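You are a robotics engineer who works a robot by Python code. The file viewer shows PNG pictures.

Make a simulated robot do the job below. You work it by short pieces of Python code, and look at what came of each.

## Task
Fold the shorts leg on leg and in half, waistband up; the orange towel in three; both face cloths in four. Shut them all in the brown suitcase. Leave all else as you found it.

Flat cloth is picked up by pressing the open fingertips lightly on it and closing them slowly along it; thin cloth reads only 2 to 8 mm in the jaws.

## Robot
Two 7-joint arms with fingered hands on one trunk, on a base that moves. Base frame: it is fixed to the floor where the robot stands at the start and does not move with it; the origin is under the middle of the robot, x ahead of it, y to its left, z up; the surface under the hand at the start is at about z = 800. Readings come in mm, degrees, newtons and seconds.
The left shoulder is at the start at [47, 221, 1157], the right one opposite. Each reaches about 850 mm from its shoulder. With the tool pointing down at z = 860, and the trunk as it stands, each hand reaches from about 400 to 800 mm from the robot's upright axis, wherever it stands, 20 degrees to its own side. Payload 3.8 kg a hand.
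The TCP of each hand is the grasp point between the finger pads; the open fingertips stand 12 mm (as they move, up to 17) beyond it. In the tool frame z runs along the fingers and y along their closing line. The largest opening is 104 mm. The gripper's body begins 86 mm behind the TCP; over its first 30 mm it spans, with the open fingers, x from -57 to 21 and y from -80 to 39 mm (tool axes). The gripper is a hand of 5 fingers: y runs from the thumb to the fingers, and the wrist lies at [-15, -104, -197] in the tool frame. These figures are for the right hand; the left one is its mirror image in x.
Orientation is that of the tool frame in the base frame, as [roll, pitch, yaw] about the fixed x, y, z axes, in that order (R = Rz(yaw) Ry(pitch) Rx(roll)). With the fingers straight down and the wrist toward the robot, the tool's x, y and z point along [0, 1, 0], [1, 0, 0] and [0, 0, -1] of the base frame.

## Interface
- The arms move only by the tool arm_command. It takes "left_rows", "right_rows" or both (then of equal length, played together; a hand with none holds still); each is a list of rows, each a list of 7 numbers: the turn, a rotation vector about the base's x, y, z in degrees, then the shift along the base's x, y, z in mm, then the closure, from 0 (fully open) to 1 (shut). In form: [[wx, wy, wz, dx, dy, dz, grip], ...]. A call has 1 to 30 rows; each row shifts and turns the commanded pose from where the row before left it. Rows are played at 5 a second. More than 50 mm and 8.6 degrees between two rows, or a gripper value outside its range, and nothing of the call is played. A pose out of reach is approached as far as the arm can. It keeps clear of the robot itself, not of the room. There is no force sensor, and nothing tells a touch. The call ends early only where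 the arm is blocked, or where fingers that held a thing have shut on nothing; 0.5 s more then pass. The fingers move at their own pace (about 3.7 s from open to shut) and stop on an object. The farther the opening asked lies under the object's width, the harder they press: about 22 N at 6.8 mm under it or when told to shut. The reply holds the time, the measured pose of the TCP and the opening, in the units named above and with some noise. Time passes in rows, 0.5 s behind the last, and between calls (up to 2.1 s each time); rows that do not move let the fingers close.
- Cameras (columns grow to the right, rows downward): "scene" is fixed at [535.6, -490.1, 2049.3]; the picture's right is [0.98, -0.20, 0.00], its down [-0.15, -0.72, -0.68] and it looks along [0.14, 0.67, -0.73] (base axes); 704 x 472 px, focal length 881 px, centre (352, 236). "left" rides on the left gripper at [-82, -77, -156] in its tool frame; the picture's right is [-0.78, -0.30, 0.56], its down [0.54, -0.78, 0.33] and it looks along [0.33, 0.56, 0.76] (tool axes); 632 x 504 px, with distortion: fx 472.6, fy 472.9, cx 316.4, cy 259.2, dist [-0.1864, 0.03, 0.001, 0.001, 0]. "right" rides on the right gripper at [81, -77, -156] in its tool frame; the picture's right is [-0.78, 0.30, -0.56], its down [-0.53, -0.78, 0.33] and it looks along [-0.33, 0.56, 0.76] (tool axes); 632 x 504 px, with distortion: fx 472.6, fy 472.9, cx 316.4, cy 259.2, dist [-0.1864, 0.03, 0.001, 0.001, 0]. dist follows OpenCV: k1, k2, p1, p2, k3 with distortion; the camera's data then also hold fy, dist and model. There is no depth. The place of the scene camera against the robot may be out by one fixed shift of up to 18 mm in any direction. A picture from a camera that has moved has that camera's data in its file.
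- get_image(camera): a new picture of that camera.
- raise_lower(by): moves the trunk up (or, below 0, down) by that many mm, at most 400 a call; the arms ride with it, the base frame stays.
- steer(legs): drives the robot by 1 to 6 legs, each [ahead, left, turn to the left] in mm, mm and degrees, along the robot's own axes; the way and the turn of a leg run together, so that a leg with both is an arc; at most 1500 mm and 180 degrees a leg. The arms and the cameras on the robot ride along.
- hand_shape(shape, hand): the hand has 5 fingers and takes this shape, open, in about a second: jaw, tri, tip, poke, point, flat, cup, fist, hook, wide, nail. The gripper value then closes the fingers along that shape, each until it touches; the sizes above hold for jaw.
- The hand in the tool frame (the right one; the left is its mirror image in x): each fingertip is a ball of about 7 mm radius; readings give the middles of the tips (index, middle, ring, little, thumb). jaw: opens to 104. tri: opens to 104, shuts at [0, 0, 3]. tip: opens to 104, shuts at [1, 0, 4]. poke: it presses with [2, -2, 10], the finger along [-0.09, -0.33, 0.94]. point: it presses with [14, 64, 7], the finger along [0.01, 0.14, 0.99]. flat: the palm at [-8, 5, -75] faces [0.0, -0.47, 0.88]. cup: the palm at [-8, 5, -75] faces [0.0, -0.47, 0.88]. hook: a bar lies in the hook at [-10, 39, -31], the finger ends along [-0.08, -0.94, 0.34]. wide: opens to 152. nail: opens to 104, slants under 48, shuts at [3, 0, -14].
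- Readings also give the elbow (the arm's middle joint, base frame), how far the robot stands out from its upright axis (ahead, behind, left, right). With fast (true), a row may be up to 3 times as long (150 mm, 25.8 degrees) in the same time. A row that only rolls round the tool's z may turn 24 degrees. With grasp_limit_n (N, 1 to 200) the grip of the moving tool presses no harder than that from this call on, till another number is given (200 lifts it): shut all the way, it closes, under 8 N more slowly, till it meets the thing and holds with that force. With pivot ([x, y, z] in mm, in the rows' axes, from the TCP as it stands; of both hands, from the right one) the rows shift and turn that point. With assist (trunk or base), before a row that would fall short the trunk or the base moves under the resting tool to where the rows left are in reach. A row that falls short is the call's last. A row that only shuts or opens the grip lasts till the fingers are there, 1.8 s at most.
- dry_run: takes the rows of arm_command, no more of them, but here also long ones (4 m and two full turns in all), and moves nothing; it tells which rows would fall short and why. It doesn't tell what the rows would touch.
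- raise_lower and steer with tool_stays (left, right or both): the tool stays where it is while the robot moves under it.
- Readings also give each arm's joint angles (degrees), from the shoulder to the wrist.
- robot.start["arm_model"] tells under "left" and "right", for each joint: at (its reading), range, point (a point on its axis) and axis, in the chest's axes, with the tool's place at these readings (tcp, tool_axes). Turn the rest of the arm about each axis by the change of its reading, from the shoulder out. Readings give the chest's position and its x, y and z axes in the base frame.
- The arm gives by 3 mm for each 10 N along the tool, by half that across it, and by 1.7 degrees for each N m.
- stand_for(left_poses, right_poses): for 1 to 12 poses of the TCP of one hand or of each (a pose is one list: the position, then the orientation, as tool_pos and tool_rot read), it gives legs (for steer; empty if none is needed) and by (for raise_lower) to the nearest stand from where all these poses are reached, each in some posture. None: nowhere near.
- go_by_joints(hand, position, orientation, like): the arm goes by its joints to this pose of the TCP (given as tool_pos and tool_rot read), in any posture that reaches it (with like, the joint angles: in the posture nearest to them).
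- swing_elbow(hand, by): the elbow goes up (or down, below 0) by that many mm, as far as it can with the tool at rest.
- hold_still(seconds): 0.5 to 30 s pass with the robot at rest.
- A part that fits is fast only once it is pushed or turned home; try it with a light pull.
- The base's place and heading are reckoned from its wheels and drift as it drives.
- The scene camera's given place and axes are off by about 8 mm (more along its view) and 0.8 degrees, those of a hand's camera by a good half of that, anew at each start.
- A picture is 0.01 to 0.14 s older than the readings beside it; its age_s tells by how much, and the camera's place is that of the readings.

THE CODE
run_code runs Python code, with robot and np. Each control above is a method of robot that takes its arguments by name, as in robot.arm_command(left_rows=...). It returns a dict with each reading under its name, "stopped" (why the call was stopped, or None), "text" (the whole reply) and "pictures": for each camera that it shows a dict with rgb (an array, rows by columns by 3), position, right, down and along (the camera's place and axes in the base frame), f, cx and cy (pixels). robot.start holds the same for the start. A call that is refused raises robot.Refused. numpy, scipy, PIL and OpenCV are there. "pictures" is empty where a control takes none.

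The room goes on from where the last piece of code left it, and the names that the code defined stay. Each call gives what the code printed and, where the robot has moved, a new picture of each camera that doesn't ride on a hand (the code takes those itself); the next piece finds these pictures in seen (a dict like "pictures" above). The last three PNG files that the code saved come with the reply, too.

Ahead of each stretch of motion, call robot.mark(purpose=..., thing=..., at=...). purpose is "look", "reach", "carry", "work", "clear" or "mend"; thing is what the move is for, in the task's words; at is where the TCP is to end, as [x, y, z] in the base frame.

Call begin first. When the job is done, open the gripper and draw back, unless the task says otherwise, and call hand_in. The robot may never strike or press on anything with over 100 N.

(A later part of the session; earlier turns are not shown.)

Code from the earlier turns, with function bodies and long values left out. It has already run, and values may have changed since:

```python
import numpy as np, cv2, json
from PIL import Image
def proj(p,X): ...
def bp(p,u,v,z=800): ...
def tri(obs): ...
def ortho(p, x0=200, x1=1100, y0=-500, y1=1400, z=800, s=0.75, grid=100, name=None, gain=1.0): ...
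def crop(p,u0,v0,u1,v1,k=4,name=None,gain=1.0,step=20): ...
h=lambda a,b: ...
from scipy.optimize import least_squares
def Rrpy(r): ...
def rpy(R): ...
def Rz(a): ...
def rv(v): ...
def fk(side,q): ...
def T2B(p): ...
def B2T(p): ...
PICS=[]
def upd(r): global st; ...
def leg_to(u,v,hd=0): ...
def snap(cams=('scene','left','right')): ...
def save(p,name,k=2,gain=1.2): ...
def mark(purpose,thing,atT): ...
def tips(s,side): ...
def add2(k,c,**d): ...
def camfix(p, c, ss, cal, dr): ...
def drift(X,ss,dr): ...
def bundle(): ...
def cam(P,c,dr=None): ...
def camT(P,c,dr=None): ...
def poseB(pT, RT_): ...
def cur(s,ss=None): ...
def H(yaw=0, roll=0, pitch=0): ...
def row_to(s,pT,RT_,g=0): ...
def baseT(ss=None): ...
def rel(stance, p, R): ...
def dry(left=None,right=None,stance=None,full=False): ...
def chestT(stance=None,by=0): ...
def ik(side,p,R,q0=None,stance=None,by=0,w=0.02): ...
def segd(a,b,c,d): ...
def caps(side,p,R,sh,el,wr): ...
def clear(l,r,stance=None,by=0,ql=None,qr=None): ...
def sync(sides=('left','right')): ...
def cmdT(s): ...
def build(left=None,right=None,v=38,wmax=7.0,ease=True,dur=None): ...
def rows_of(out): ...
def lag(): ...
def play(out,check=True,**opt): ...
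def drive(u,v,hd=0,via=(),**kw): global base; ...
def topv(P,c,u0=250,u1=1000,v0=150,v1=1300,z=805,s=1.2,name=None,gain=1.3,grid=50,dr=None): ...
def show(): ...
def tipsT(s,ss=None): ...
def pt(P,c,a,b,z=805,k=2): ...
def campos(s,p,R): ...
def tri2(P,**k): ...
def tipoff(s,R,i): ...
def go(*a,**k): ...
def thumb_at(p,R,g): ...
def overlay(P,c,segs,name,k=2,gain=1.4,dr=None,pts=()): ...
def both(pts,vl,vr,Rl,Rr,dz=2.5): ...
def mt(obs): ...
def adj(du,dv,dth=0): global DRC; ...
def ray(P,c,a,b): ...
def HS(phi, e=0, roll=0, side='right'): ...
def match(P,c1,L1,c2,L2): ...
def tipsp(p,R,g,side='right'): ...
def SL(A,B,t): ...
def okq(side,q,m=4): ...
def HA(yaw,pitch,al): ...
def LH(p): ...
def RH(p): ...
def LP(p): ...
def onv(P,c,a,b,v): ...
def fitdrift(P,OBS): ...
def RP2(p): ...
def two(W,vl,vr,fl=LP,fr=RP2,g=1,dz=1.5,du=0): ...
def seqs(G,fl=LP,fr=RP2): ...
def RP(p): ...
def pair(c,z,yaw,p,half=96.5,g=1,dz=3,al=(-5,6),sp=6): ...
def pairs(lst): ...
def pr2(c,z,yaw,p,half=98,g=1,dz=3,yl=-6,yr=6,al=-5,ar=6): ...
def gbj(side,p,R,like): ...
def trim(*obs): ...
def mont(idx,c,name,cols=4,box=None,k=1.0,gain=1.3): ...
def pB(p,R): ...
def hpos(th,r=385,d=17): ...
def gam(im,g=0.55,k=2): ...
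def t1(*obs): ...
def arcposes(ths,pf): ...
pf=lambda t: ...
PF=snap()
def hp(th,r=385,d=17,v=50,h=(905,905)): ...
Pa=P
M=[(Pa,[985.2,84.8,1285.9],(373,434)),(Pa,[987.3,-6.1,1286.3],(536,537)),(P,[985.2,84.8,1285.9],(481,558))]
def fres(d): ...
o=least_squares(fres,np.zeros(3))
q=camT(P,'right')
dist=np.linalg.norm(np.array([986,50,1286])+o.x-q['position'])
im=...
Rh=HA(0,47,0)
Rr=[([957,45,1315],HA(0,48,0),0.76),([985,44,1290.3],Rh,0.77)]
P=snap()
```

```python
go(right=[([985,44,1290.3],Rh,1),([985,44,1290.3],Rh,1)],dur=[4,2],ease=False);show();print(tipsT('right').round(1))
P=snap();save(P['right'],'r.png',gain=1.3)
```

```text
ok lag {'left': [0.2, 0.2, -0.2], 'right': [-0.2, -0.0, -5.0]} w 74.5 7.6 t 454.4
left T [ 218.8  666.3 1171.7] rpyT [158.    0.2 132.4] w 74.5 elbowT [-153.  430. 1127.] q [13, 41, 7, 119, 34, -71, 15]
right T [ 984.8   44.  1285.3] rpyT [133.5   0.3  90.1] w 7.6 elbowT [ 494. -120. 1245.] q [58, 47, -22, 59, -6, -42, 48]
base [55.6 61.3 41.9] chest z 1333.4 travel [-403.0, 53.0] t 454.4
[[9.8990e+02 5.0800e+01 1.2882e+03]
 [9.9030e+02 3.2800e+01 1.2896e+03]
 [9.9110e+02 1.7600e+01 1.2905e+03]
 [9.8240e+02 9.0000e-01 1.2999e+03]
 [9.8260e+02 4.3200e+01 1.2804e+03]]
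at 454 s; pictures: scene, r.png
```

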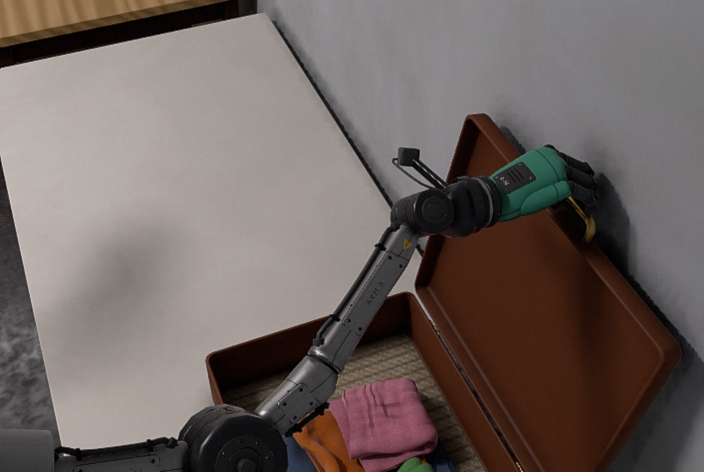

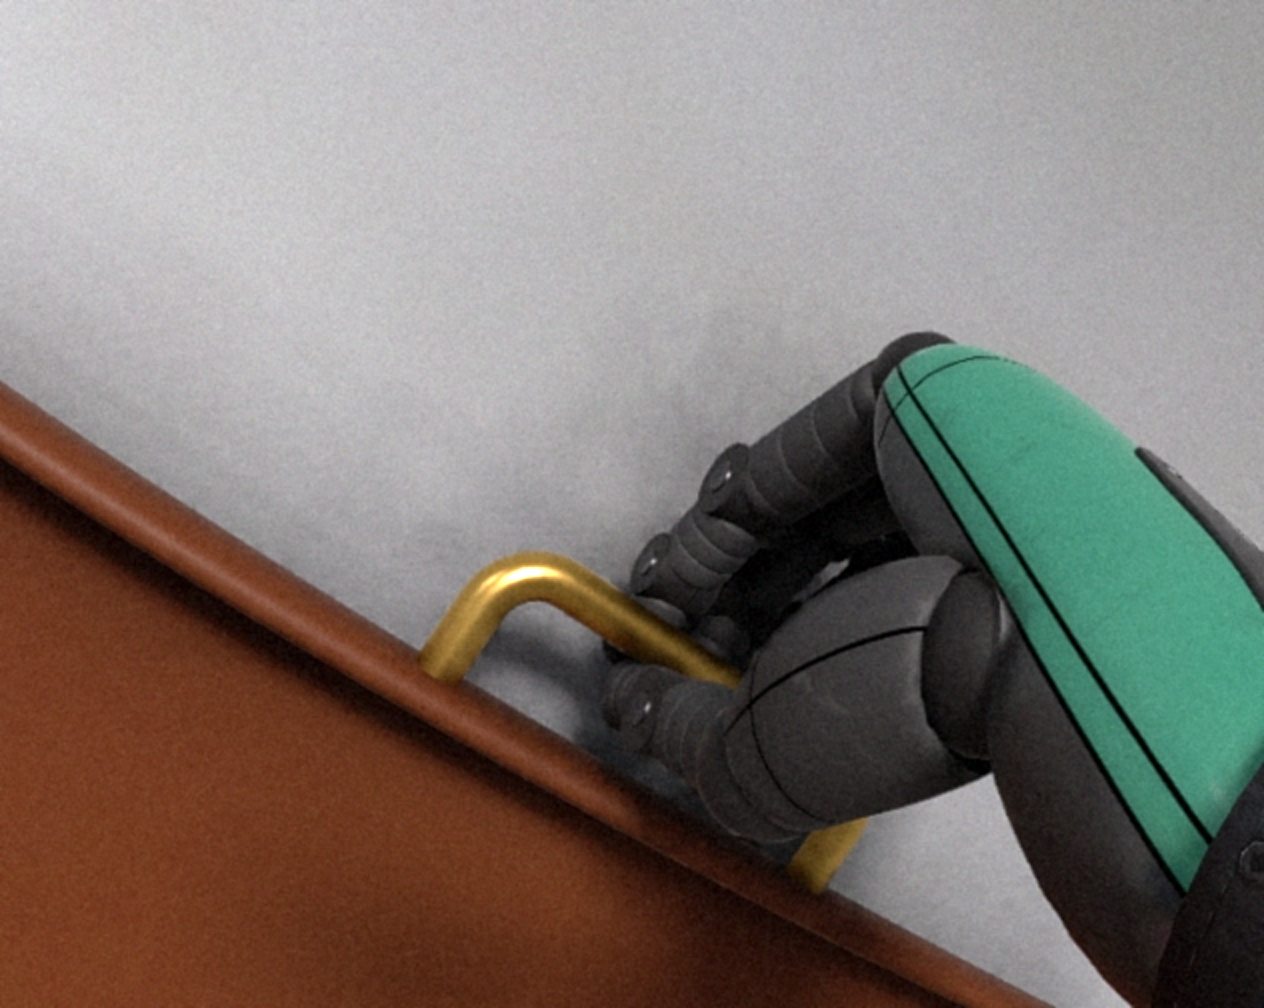

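```python
HG=np.array([898,903.5]);RB=397.3
def barat(a,r=None,v=44): r=RB if r is None else r;return np.array([HG[0]-r*np.cos(np.radians(a)),v,HG[1]+r*np.sin(np.radians(a))])
q=camT(P,'right')
def fb(x):
    b=np.array([x[0],0,x[1]]);A_=(proj(q,b+[-1,78.7,-3.5])+0.5)*2-0.5
    l1=(proj(q,b+[-0.5,65,0])+0.5)*2-0.5;l2=(proj(q,b+[0,40,0])+0.5)*2-0.5;n=np.array([-(l2-l1)[1],(l2-l1)[0]]);n/=np.linalg.norm(n)
    return np.r_[A_-[522,574],n@(np.array([600,601])-l1),n@(np.array([720,673])-l1)]
o=least_squares(fb,[983.5,1291.5]);print(o.x,o.fun.round(1),np.linalg.norm(o.x-HG))
p_,R_=cur('right')[:2];bt=R_.T@(np.array([o.x[0],44,o.x[1]])-p_);print('bar in tool',bt.round(1))
Image.fromarray(np.hstack([crop(P['scene'],450,100,520,170,k=8,gain=1.5,step=10),crop(PICS[-2]['scene'],450,100,520,170,k=8,gain=1.5,step=10)])).save('a.png')
```

```text
[ 985.09512036 1292.27654854] [ 1.4 -1.8  0.6 -3.1] 398.4128068788951
bar in tool [ 0.   5.2 -4.6]
at 454 s; pictures: a.png
```

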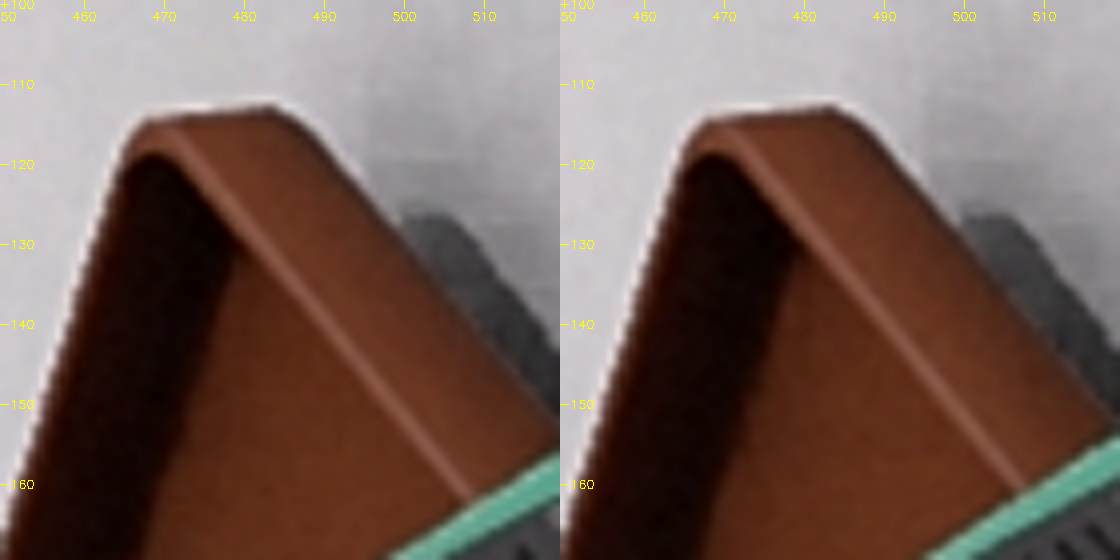

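```python
BT=np.array([0,2,-8.]);pa=lambda a: float(np.interp(a,[2,22,47,70,102],[56,66,78,70,47]))
def lidpose(a,r=None,g=1,dp=(0,0,0)):
    R=HA(0,pa(a),0);return (barat(a,r)-R@BT+np.array(dp),R,g)
print(lidpose(101.9)[0],cur('right')[0])
mark('work','suitcase lid',lidpose(2.5)[0])
print(dry(right=[lidpose(a) for a in (100,95,88,78,68,58,48,38,28,18,10,2)]))
go(right=[lidpose(a) for a in (100.5,97,92,85,77)],v=[8,14,22,24,22])
def radial(a):
    l=np.array(lag()['right']);e=np.array([-np.cos(np.radians(a)),0,np.sin(np.radians(a))]);t=np.array([-np.sin(np.radians(a)),0,-np.cos(np.radians(a))]);return 'radial',round(l@e,1),'closing dir',round(l@t,1),'v',l[1]
print(radial(77));show();P=snap();save(P['right'],'r.png',gain=1.3)
```

```text
[ 984.42043141   44.         1285.34855947] [ 984.83504902   43.95861275 1285.3       ]
every row is in reach
ok lag {'left': [1.0, 0.6, -0.6], 'right': [0.6, 1.0, -1.0]} w 74.5 4.6 t 457.0
('radial', np.float64(-1.1), 'closing dir', np.float64(-0.4), 'v', np.float64(1.0))
left T [ 219.6  666.8 1171.3] rpyT [158.    0.2 132.4] w 74.5 elbowT [-153.  431. 1126.] q [14, 41, 7, 119, 34, -72, 15]
right T [ 815.6   45.  1284.4] rpyT [115.1   0.3  90.3] w 4.6 elbowT [ 428. -249. 1204.] q [12, 63, -6, 111, -30, -62, 80]
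base [55.7 61.3 41.9] chest z 1332.9 travel [-403.0, 53.0] t 457.0
at 457 s; pictures: scene, r.png
```

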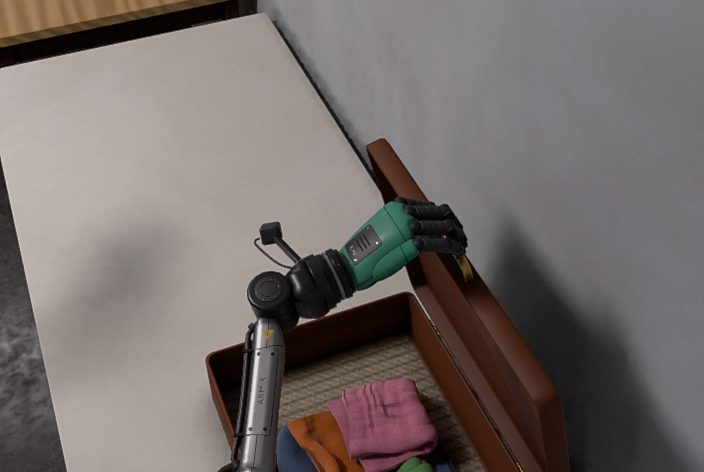

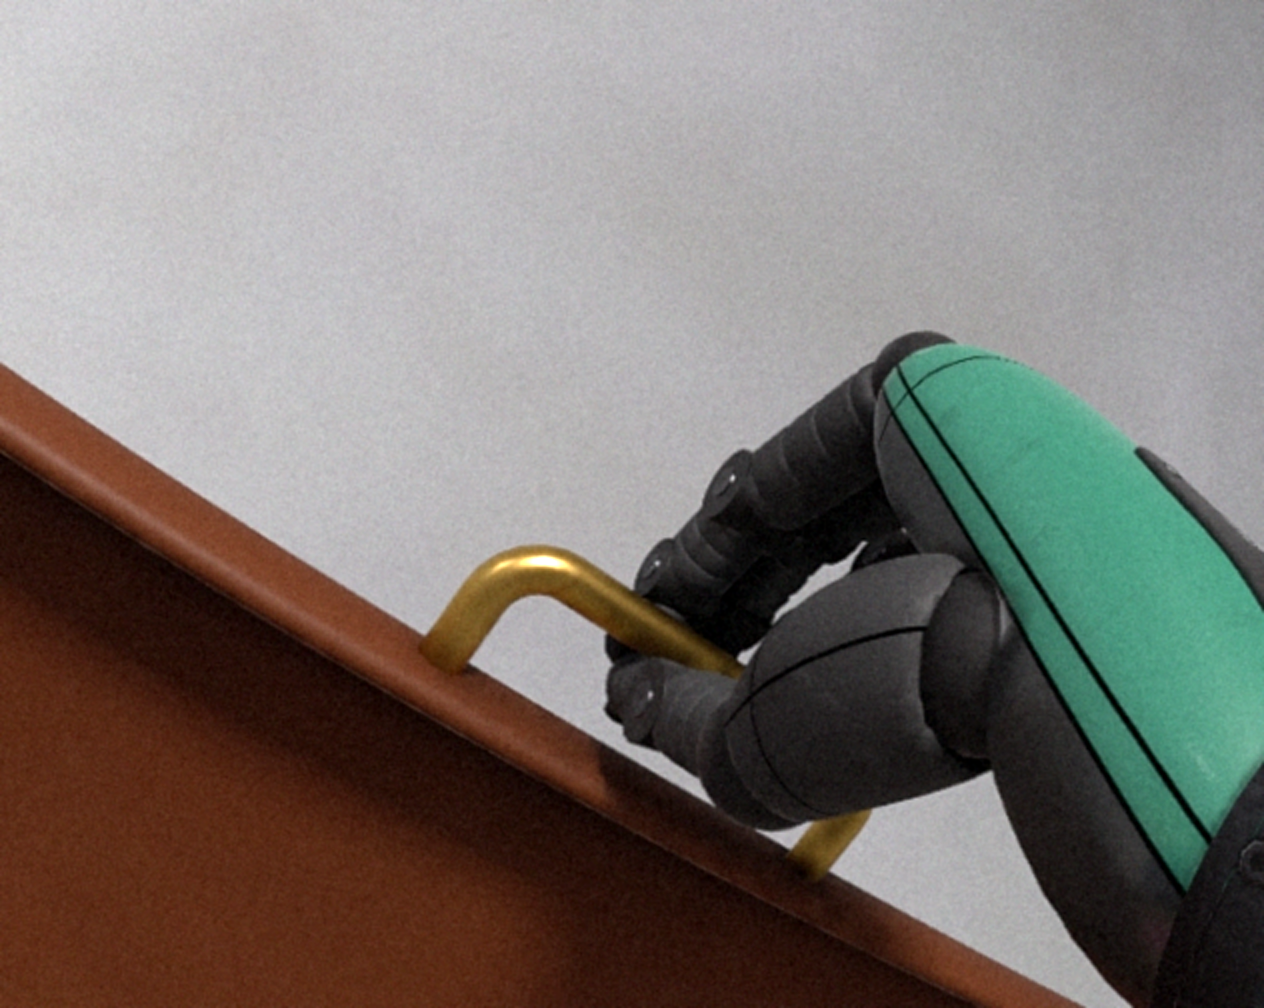

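```python
go(right=[lidpose(a) for a in (69,61,53,45,37,30)],v=28)
print(radial(30));show();P=snap();save(P['right'],'r.png',gain=1.3)
```

```text
ok lag {'left': [2.6, 1.1, -1.2], 'right': [5.4, 0.8, -1.0]} w 74.5 3.4 t 460.1
('radial', np.float64(-5.2), 'closing dir', np.float64(-1.8), 'v', np.float64(0.8))
left T [ 221.2  667.3 1170.7] rpyT [158.1   0.2 132.4] w 74.5 elbowT [-153.  430. 1126.] q [14, 41, 7, 119, 34, -71, 15]
right T [ 566.1   44.8 1096.5] rpyT [110.    0.4  89.8] w 3.4 elbowT [ 312. -291. 1139.] q [-24, 49, -26, 129, -81, -89, 98]
base [55.7 61.2 41.9] chest z 1333.0 travel [-403.0, 53.0] t 460.1
at 460 s; pictures: scene, r.png
```

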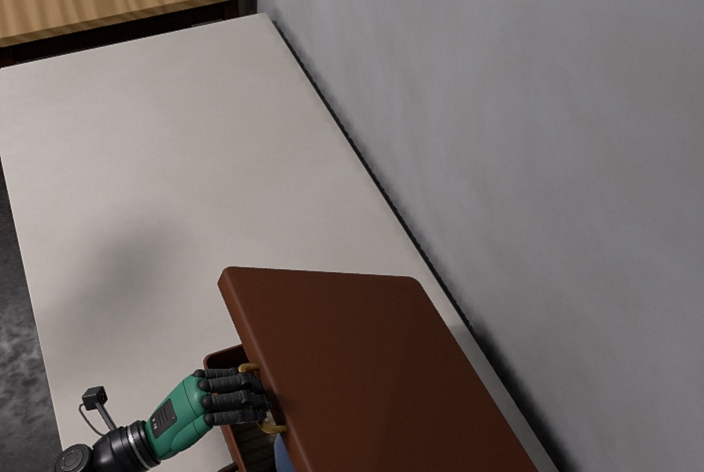

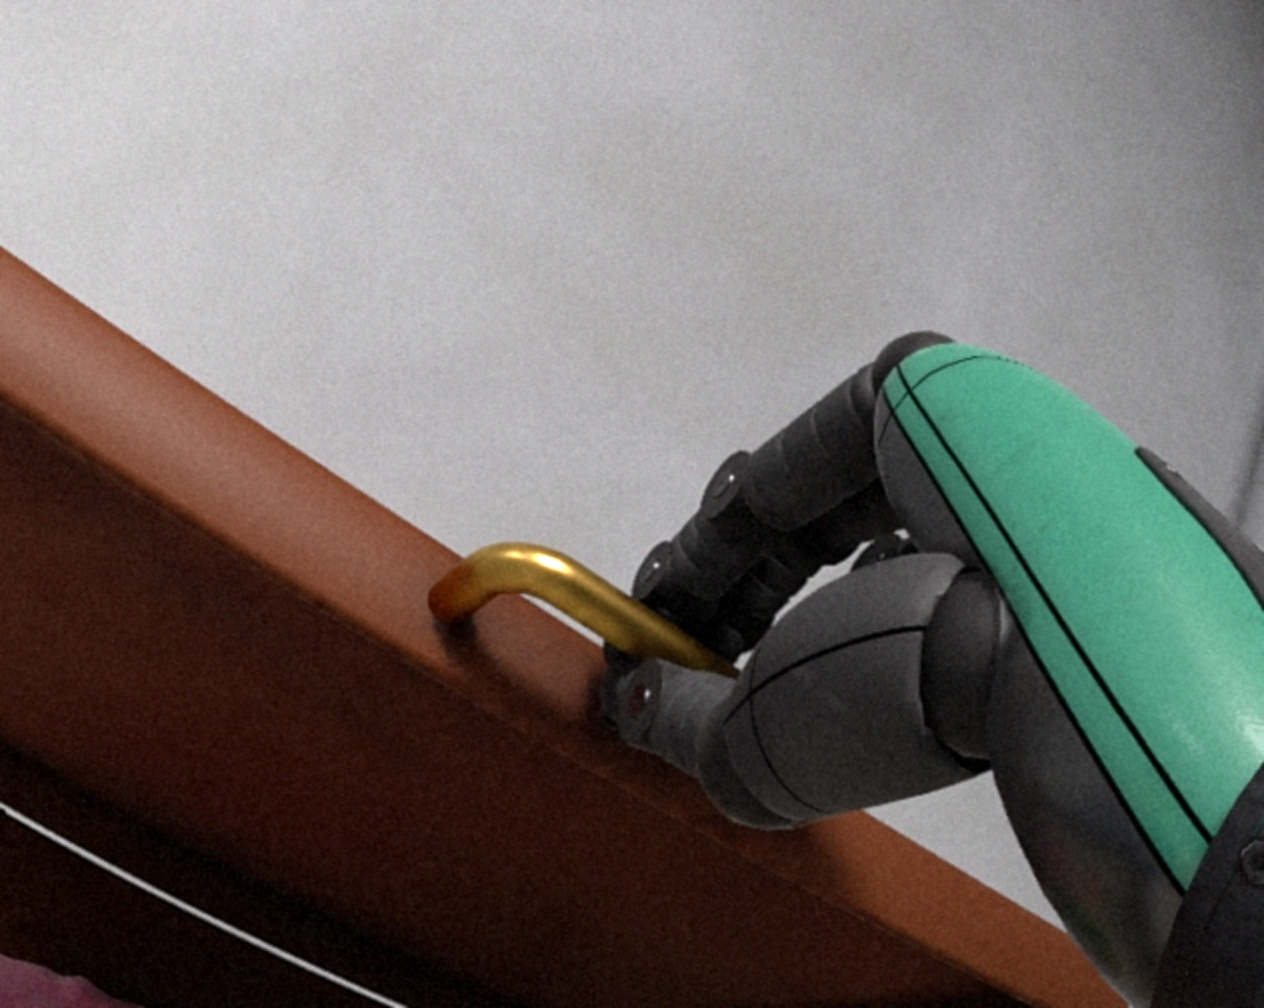

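```python
go(right=[lidpose(a,r) for a,r in ((26,392.5),(19,391),(12,390.5),(6.5,390.5))],v=[22,26,22,14])
print(radial(6.5));show();P=snap();save(P['right'],'r.png',gain=1.5)
```

```text
ok lag {'left': [1.5, 1.2, -1.2], 'right': [4.2, 1.1, 1.7]} w 74.5 2.3 t 462.6
('radial', np.float64(-4.0), 'closing dir', np.float64(-2.2), 'v', np.float64(1.1))
left T [ 220.1  667.4 1170.7] rpyT [158.1   0.2 132.6] w 74.5 elbowT [-153.  431. 1127.] q [13, 41, 7, 119, 34, -71, 15]
right T [519.9  45.1 943.5] rpyT [121.1   0.4  89.7] w 2.3 elbowT [ 268. -264. 1101.] q [-23, 37, -36, 110, -84, -88, 111]
base [55.7 61.3 41.9] chest z 1333.3 travel [-403.0, 53.0] t 462.6
at 463 s; pictures: scene, r.png
```

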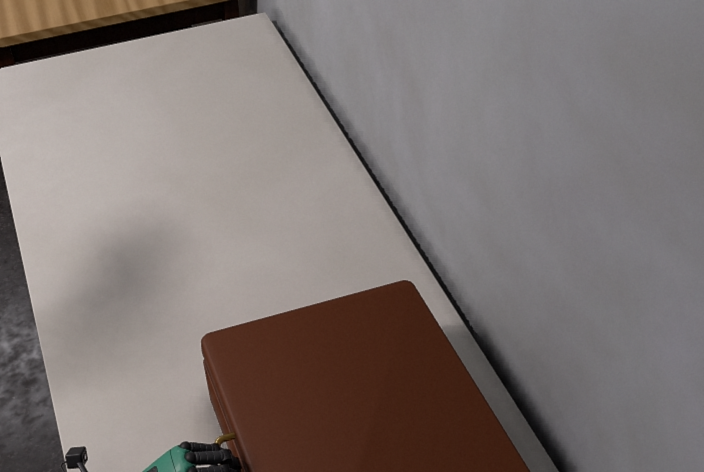

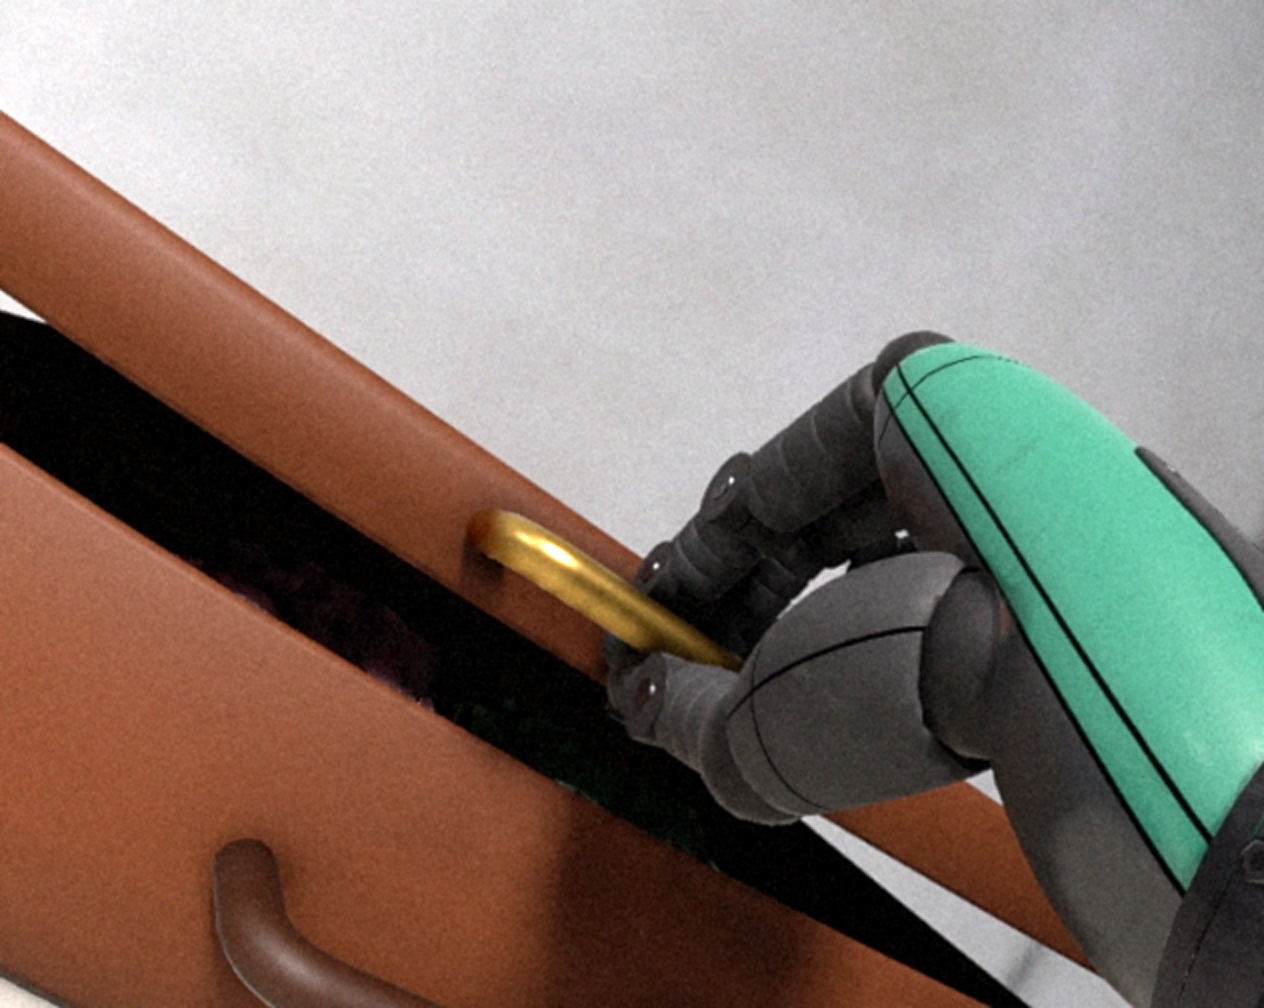

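```python
go(right=[lidpose(a,r) for a,r in ((4.2,388.5),(2.4,388))],v=[9,5])
print(radial(2.4));show();P=snap();save(P['right'],'r.png',gain=1.5)
```

```text
ok lag {'left': [0.8, 1.0, -0.8], 'right': [2.7, 1.1, 2.4]} w 74.5 1.5 t 464.3
('radial', np.float64(-2.6), 'closing dir', np.float64(-2.5), 'v', np.float64(1.1))
left T [ 219.4  667.1 1171.1] rpyT [158.    0.2 132.5] w 74.5 elbowT [-153.  431. 1127.] q [13, 41, 7, 119, 34, -71, 15]
right T [518.6  45.1 916. ] rpyT [123.3   0.7  89.9] w 1.5 elbowT [ 264. -257. 1095.] q [-22, 35, -37, 106, -83, -87, 113]
base [55.7 61.3 41.9] chest z 1333.4 travel [-403.0, 53.0] t 464.3
at 464 s; pictures: scene, r.png
```

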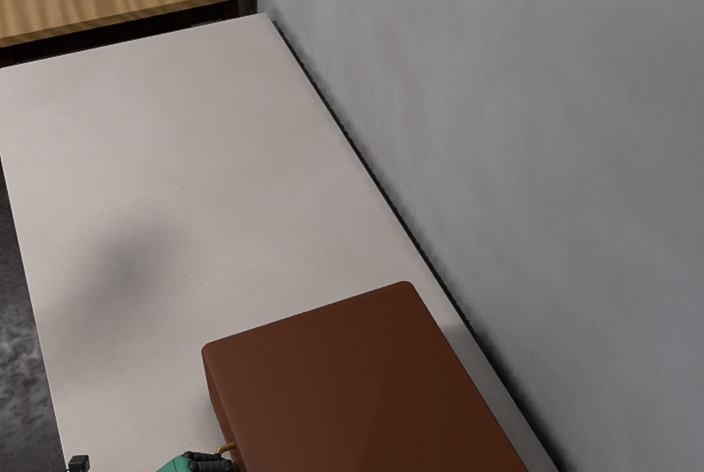

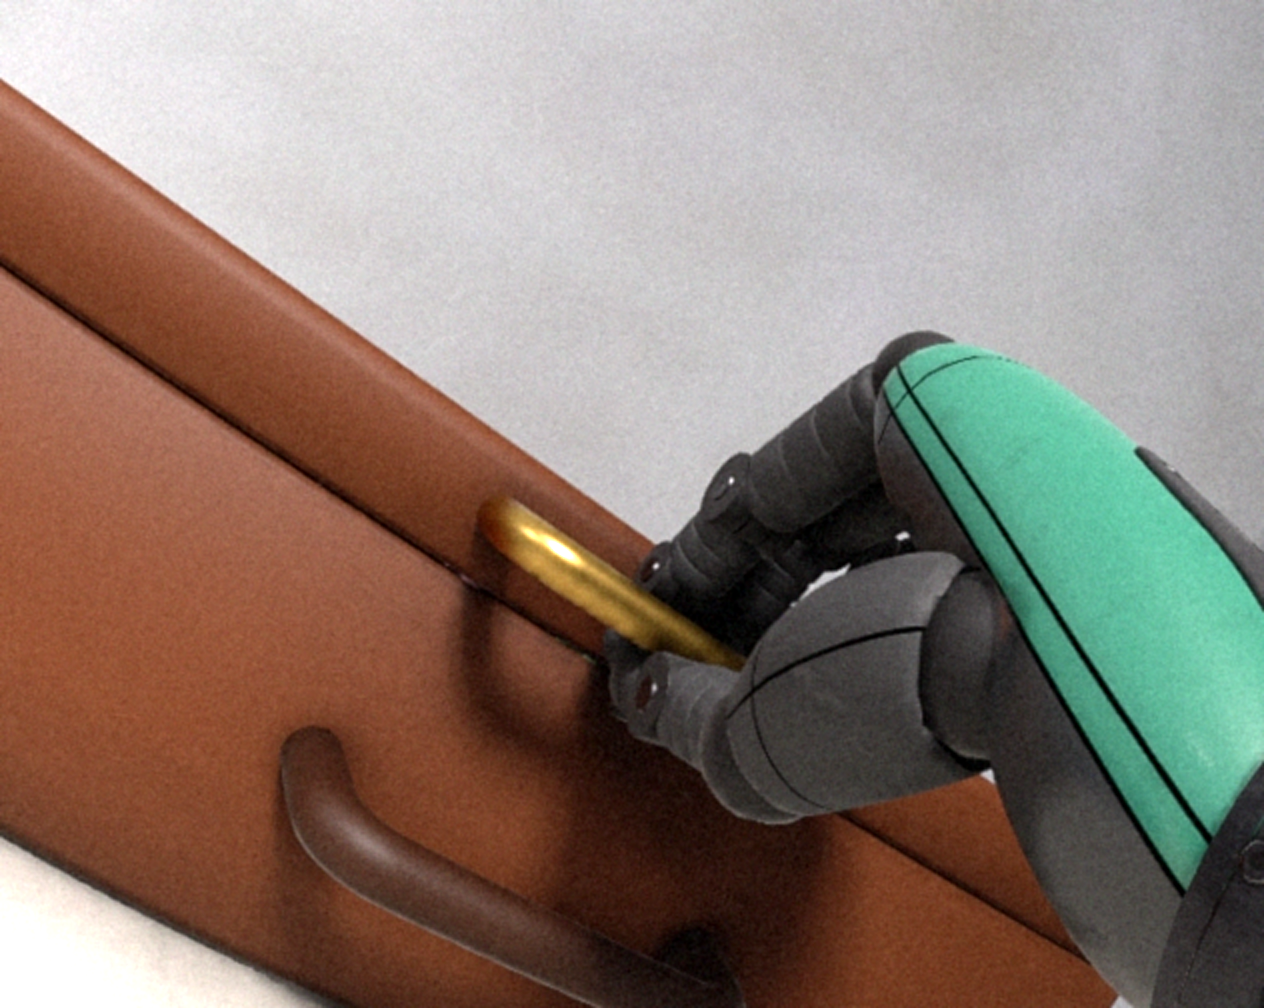

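```python
p0,R0_,_=lidpose(2.4,387)
go(right=[(p0+[0,0,-6],R0_,1)],v=3)
print(radial(2));show();P=snap();save(P['right'],'r.png',gain=1.5)
```

```text
ok lag {'left': [-0.4, 0.7, -0.6], 'right': [1.3, 0.9, 6.1]} w 74.5 1.5 t 465.3
('radial', np.float64(-1.1), 'closing dir', np.float64(-6.1), 'v', np.float64(0.9))
left T [ 218.2  666.9 1171.3] rpyT [158.    0.3 132.5] w 74.5 elbowT [-153.  431. 1127.] q [13, 41, 7, 119, 34, -71, 15]
right T [518.2  44.9 913.7] rpyT [123.1   0.6  89.9] w 1.5 elbowT [ 263. -256. 1094.] q [-22, 35, -37, 105, -83, -87, 114]
base [55.6 61.3 41.9] chest z 1333.5 travel [-403.0, 53.0] t 465.3
at 465 s; pictures: scene, r.png
```

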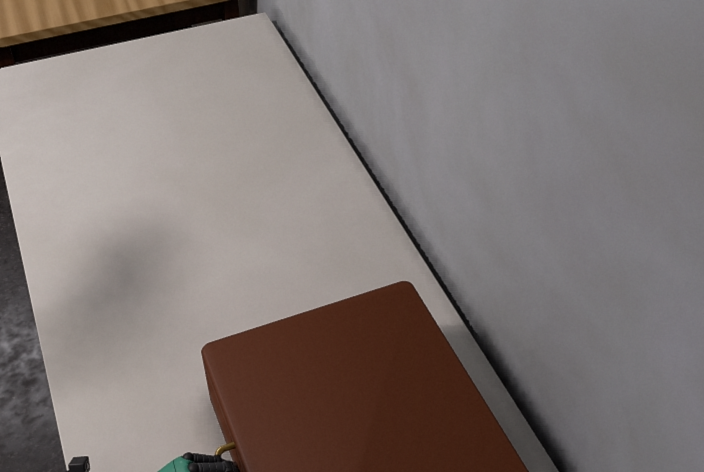

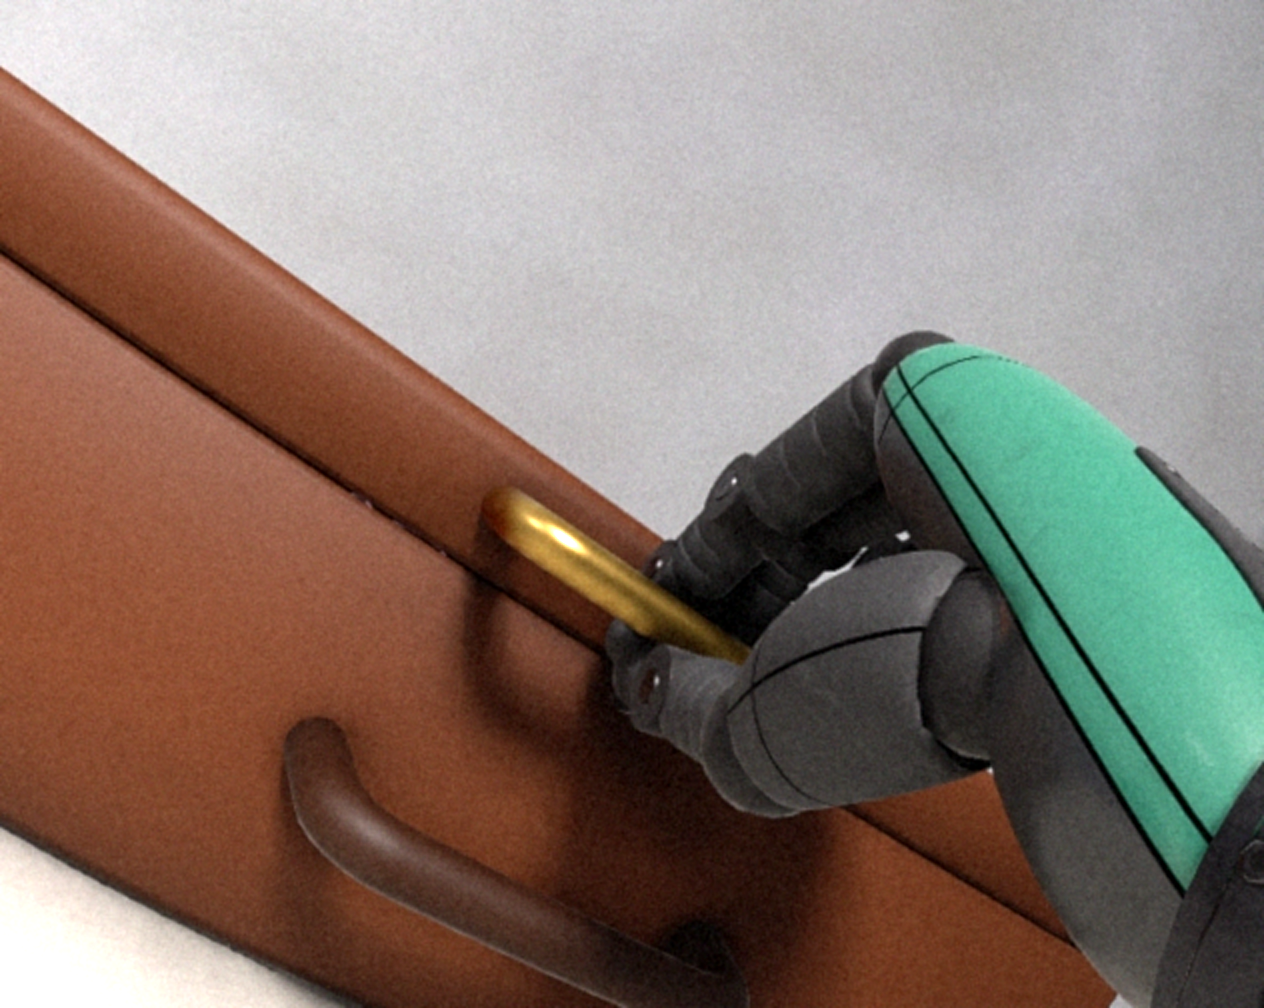

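```python
Pb=P
go(right=[(p0+[0,0,-9],R0_,1)],v=3,ease=False)
print(radial(2));P=snap()
def seam(Q):
    q=camT(Q,'right');im=Q['right']['rgb'].astype(float)[...,0];out=[]
    for x in (20,60,100,140):
        col=im[:,x];y0=int(125+x*0.68);seg=col[y0-14:y0+14];j=seg.argmin();bg=np.r_[seg[max(0,j-8):j-4],seg[j+5:j+9]].mean()
        out.append(round(float(np.clip(1-seg[max(0,j-4):j+5]/bg,0,1).sum()),2))
    return out
print(seam(PICS[-3]),seam(Pb),seam(P));save(P['right'],'r.png',gain=1.5)
```

```text
ok lag {'left': [-0.3, 0.5, -0.6], 'right': [1.5, 0.8, 7.7]} w 74.5 1.1 t 466.0
('radial', np.float64(-1.2), 'closing dir', np.float64(-7.7), 'v', np.float64(0.8))
[2.93, 2.89, 3.05, 3.32] [4.05, 3.95, 3.6, 3.75] [3.85, 3.92, 3.96, 3.74]
at 466 s; pictures: scene, r.png
```

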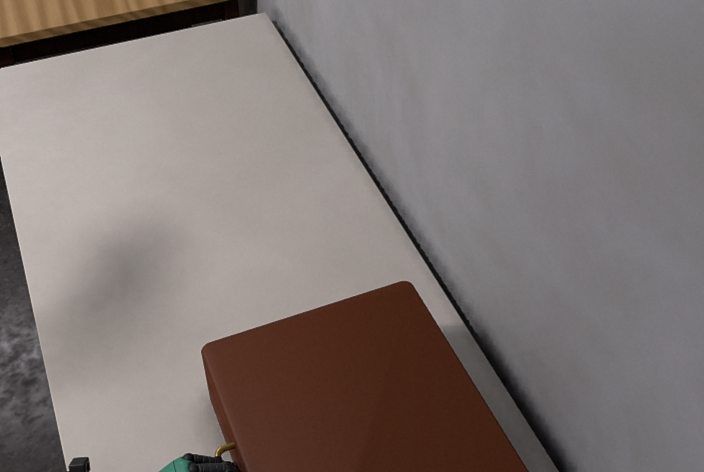

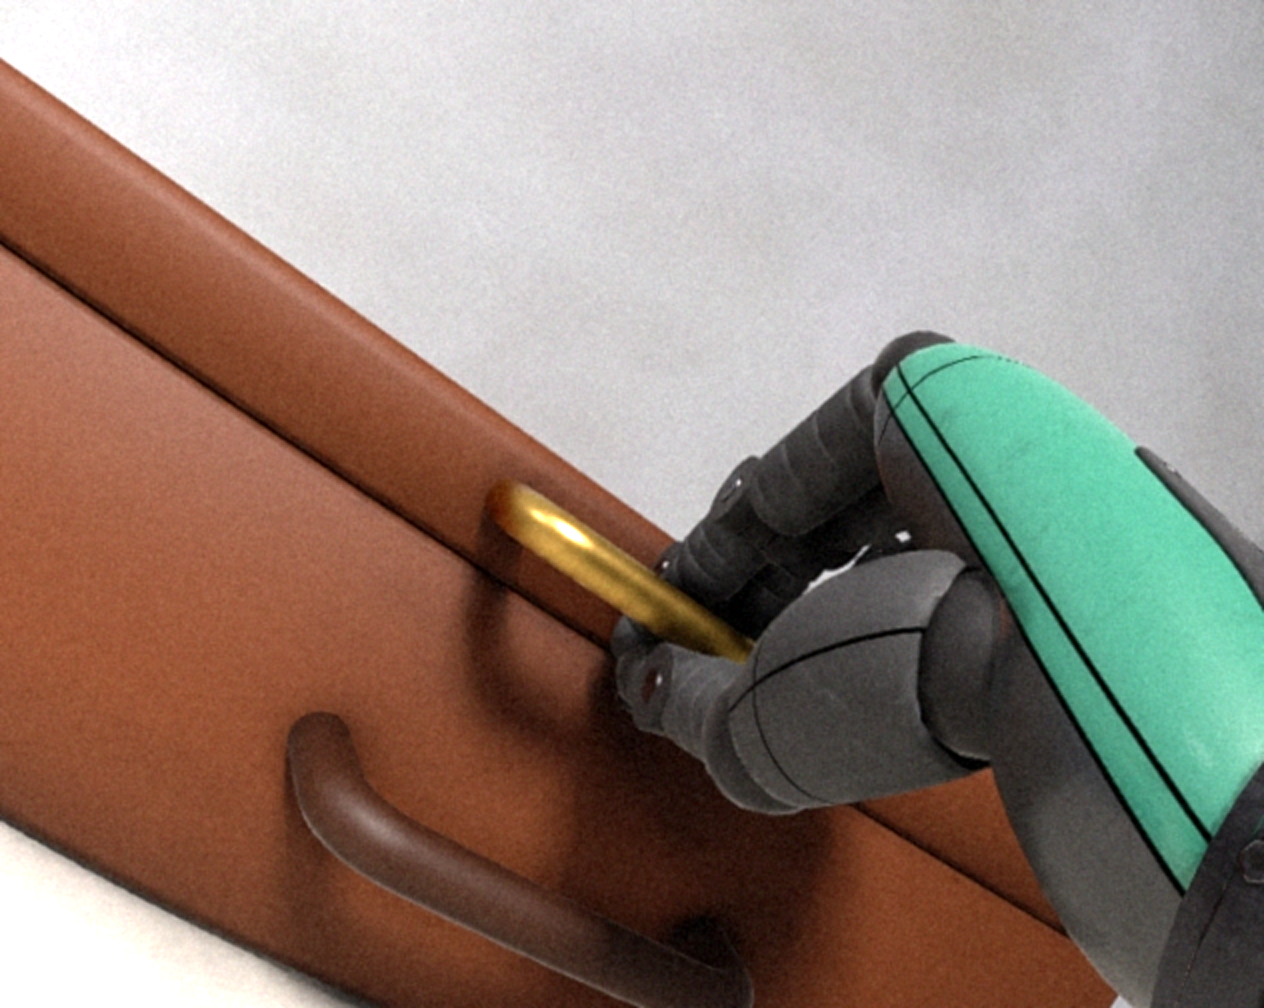

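```python
mark('clear','suitcase lid',[435,15,1020])
Rr=[([517,44,915],R0_,0.97),([512,44,917],R0_,0.82),([503,44,921],R0_,0.68),([478,42,936],HA(2,54,0),0.55),([452,30,975],HA(12,48,0),0.3),([435,15,1020],HA(24,40,0),0.0)]
L=[(None,None,g_) for g_ in (0.27,0.22,0.17,0.12,0.05,0.0)]
print(dry(right=Rr))
go(left=L,right=Rr,dur=[1.5,2.7,2.6,2.5,4.5,5.5],ease=False)
show();P=snap();save(P['right'],'r.png',gain=1.4);save(P['scene'],'s.png',gain=1.5);save(P['left'],'l.png',gain=1.3)
```

```text
right hand would fall short: row 6 (row 6: joint 4 at its end (1 is at the shoulder); short by 9.0 mm and 2.0 degrees; the last pose is in reach with the trunk moved by 50.0 mm; with assist the robot looks for a place from which the rows are in reach)
NOT PLAYED: right hand would fall short: row 19, 20 (row 19: joint 4 at its end (1 is at the shoulder); short by 4.0 mm and 1.0 degrees; the last pose is in reach with the trunk moved by 50.0 mm; with assist the robot looks for a place from which the rows are in reach)
FAIL lag {'left': [-0.3, 0.5, -0.6], 'right': [1.5, 0.8, 7.7]} w 74.5 1.1 t 466.0
Traceback (most recent call last):
  File "code214", line 5, in <module>
    go(left=L,right=Rr,dur=[1.5,2.7,2.6,2.5,4.5,5.5],ease=False)
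    ~~^^^^^^^^^^^^^^^^^^^^^^^^^^^^^^^^^^^^^^^^^^^^^^^^^^^^^^^^^^
  File "code43", line 4, in go
    if not _go(*a,**k): raise RuntimeError('move not completed')
                        ^^^^^^^^^^^^^^^^^^^^^^^^^^^^^^^^^^^^^^^^
RuntimeError: move not completed
at 466 s; pictures: scene
```

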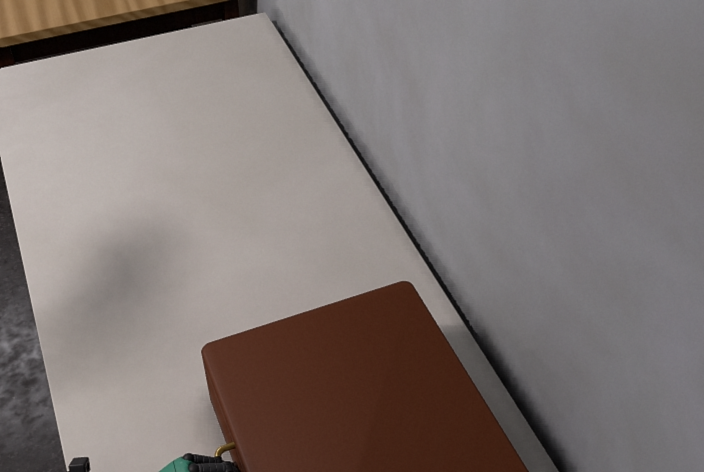

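```python
Rr=[([517,44,915],R0_,0.97),([512,44,917],R0_,0.82),([503,44,921],R0_,0.68),([478,44,932],HA(3,55,0),0.55),([446,46,946],HA(14,54,0),0.3),([415,52,958],HA(26,52,0),0.0)]
mark('clear','suitcase lid',Rr[-1][0])
d_=dry(right=Rr);print(d_);o=ik('right',*Rr[-1][:2]);print(o[0].round(),o[3].round(),o[4].round())
if d_.startswith('every'):
    go(left=L,right=Rr,dur=[1.5,2.7,2.6,2.5,4.5,5.5],ease=False)
    show();P=snap();save(P['right'],'r.png',gain=1.4);save(P['scene'],'s.png',gain=1.5);save(P['left'],'l.png',gain=1.3)
```

```text
every row is in reach
[-36.  56. -45. 125. -90. -81. 118.] [ 301. -324. 1174.] [224. -58. 997.]
ok lag {'left': [0.1, 0.3, -0.2], 'right': [-0.0, 0.3, 0.7]} w 101.1 99.2 t 470.4
left T [ 218.7  666.5 1171.7] rpyT [158.    0.2 132.5] w 101.1 elbowT [-153.  431. 1127.] q [13, 41, 7, 119, 34, -71, 15]
right T [415.   52.3 958.7] rpyT [1.280e+02 1.000e-01 1.163e+02] w 99.2 elbowT [ 297. -327. 1175.] q [-37, 55, -43, 126, -90, -80, 117]
base [55.7 61.3 41.9] chest z 1333.4 travel [-403.0, 53.0] t 470.4
at 470 s; pictures: scene, r.png, s.png, l.png
```

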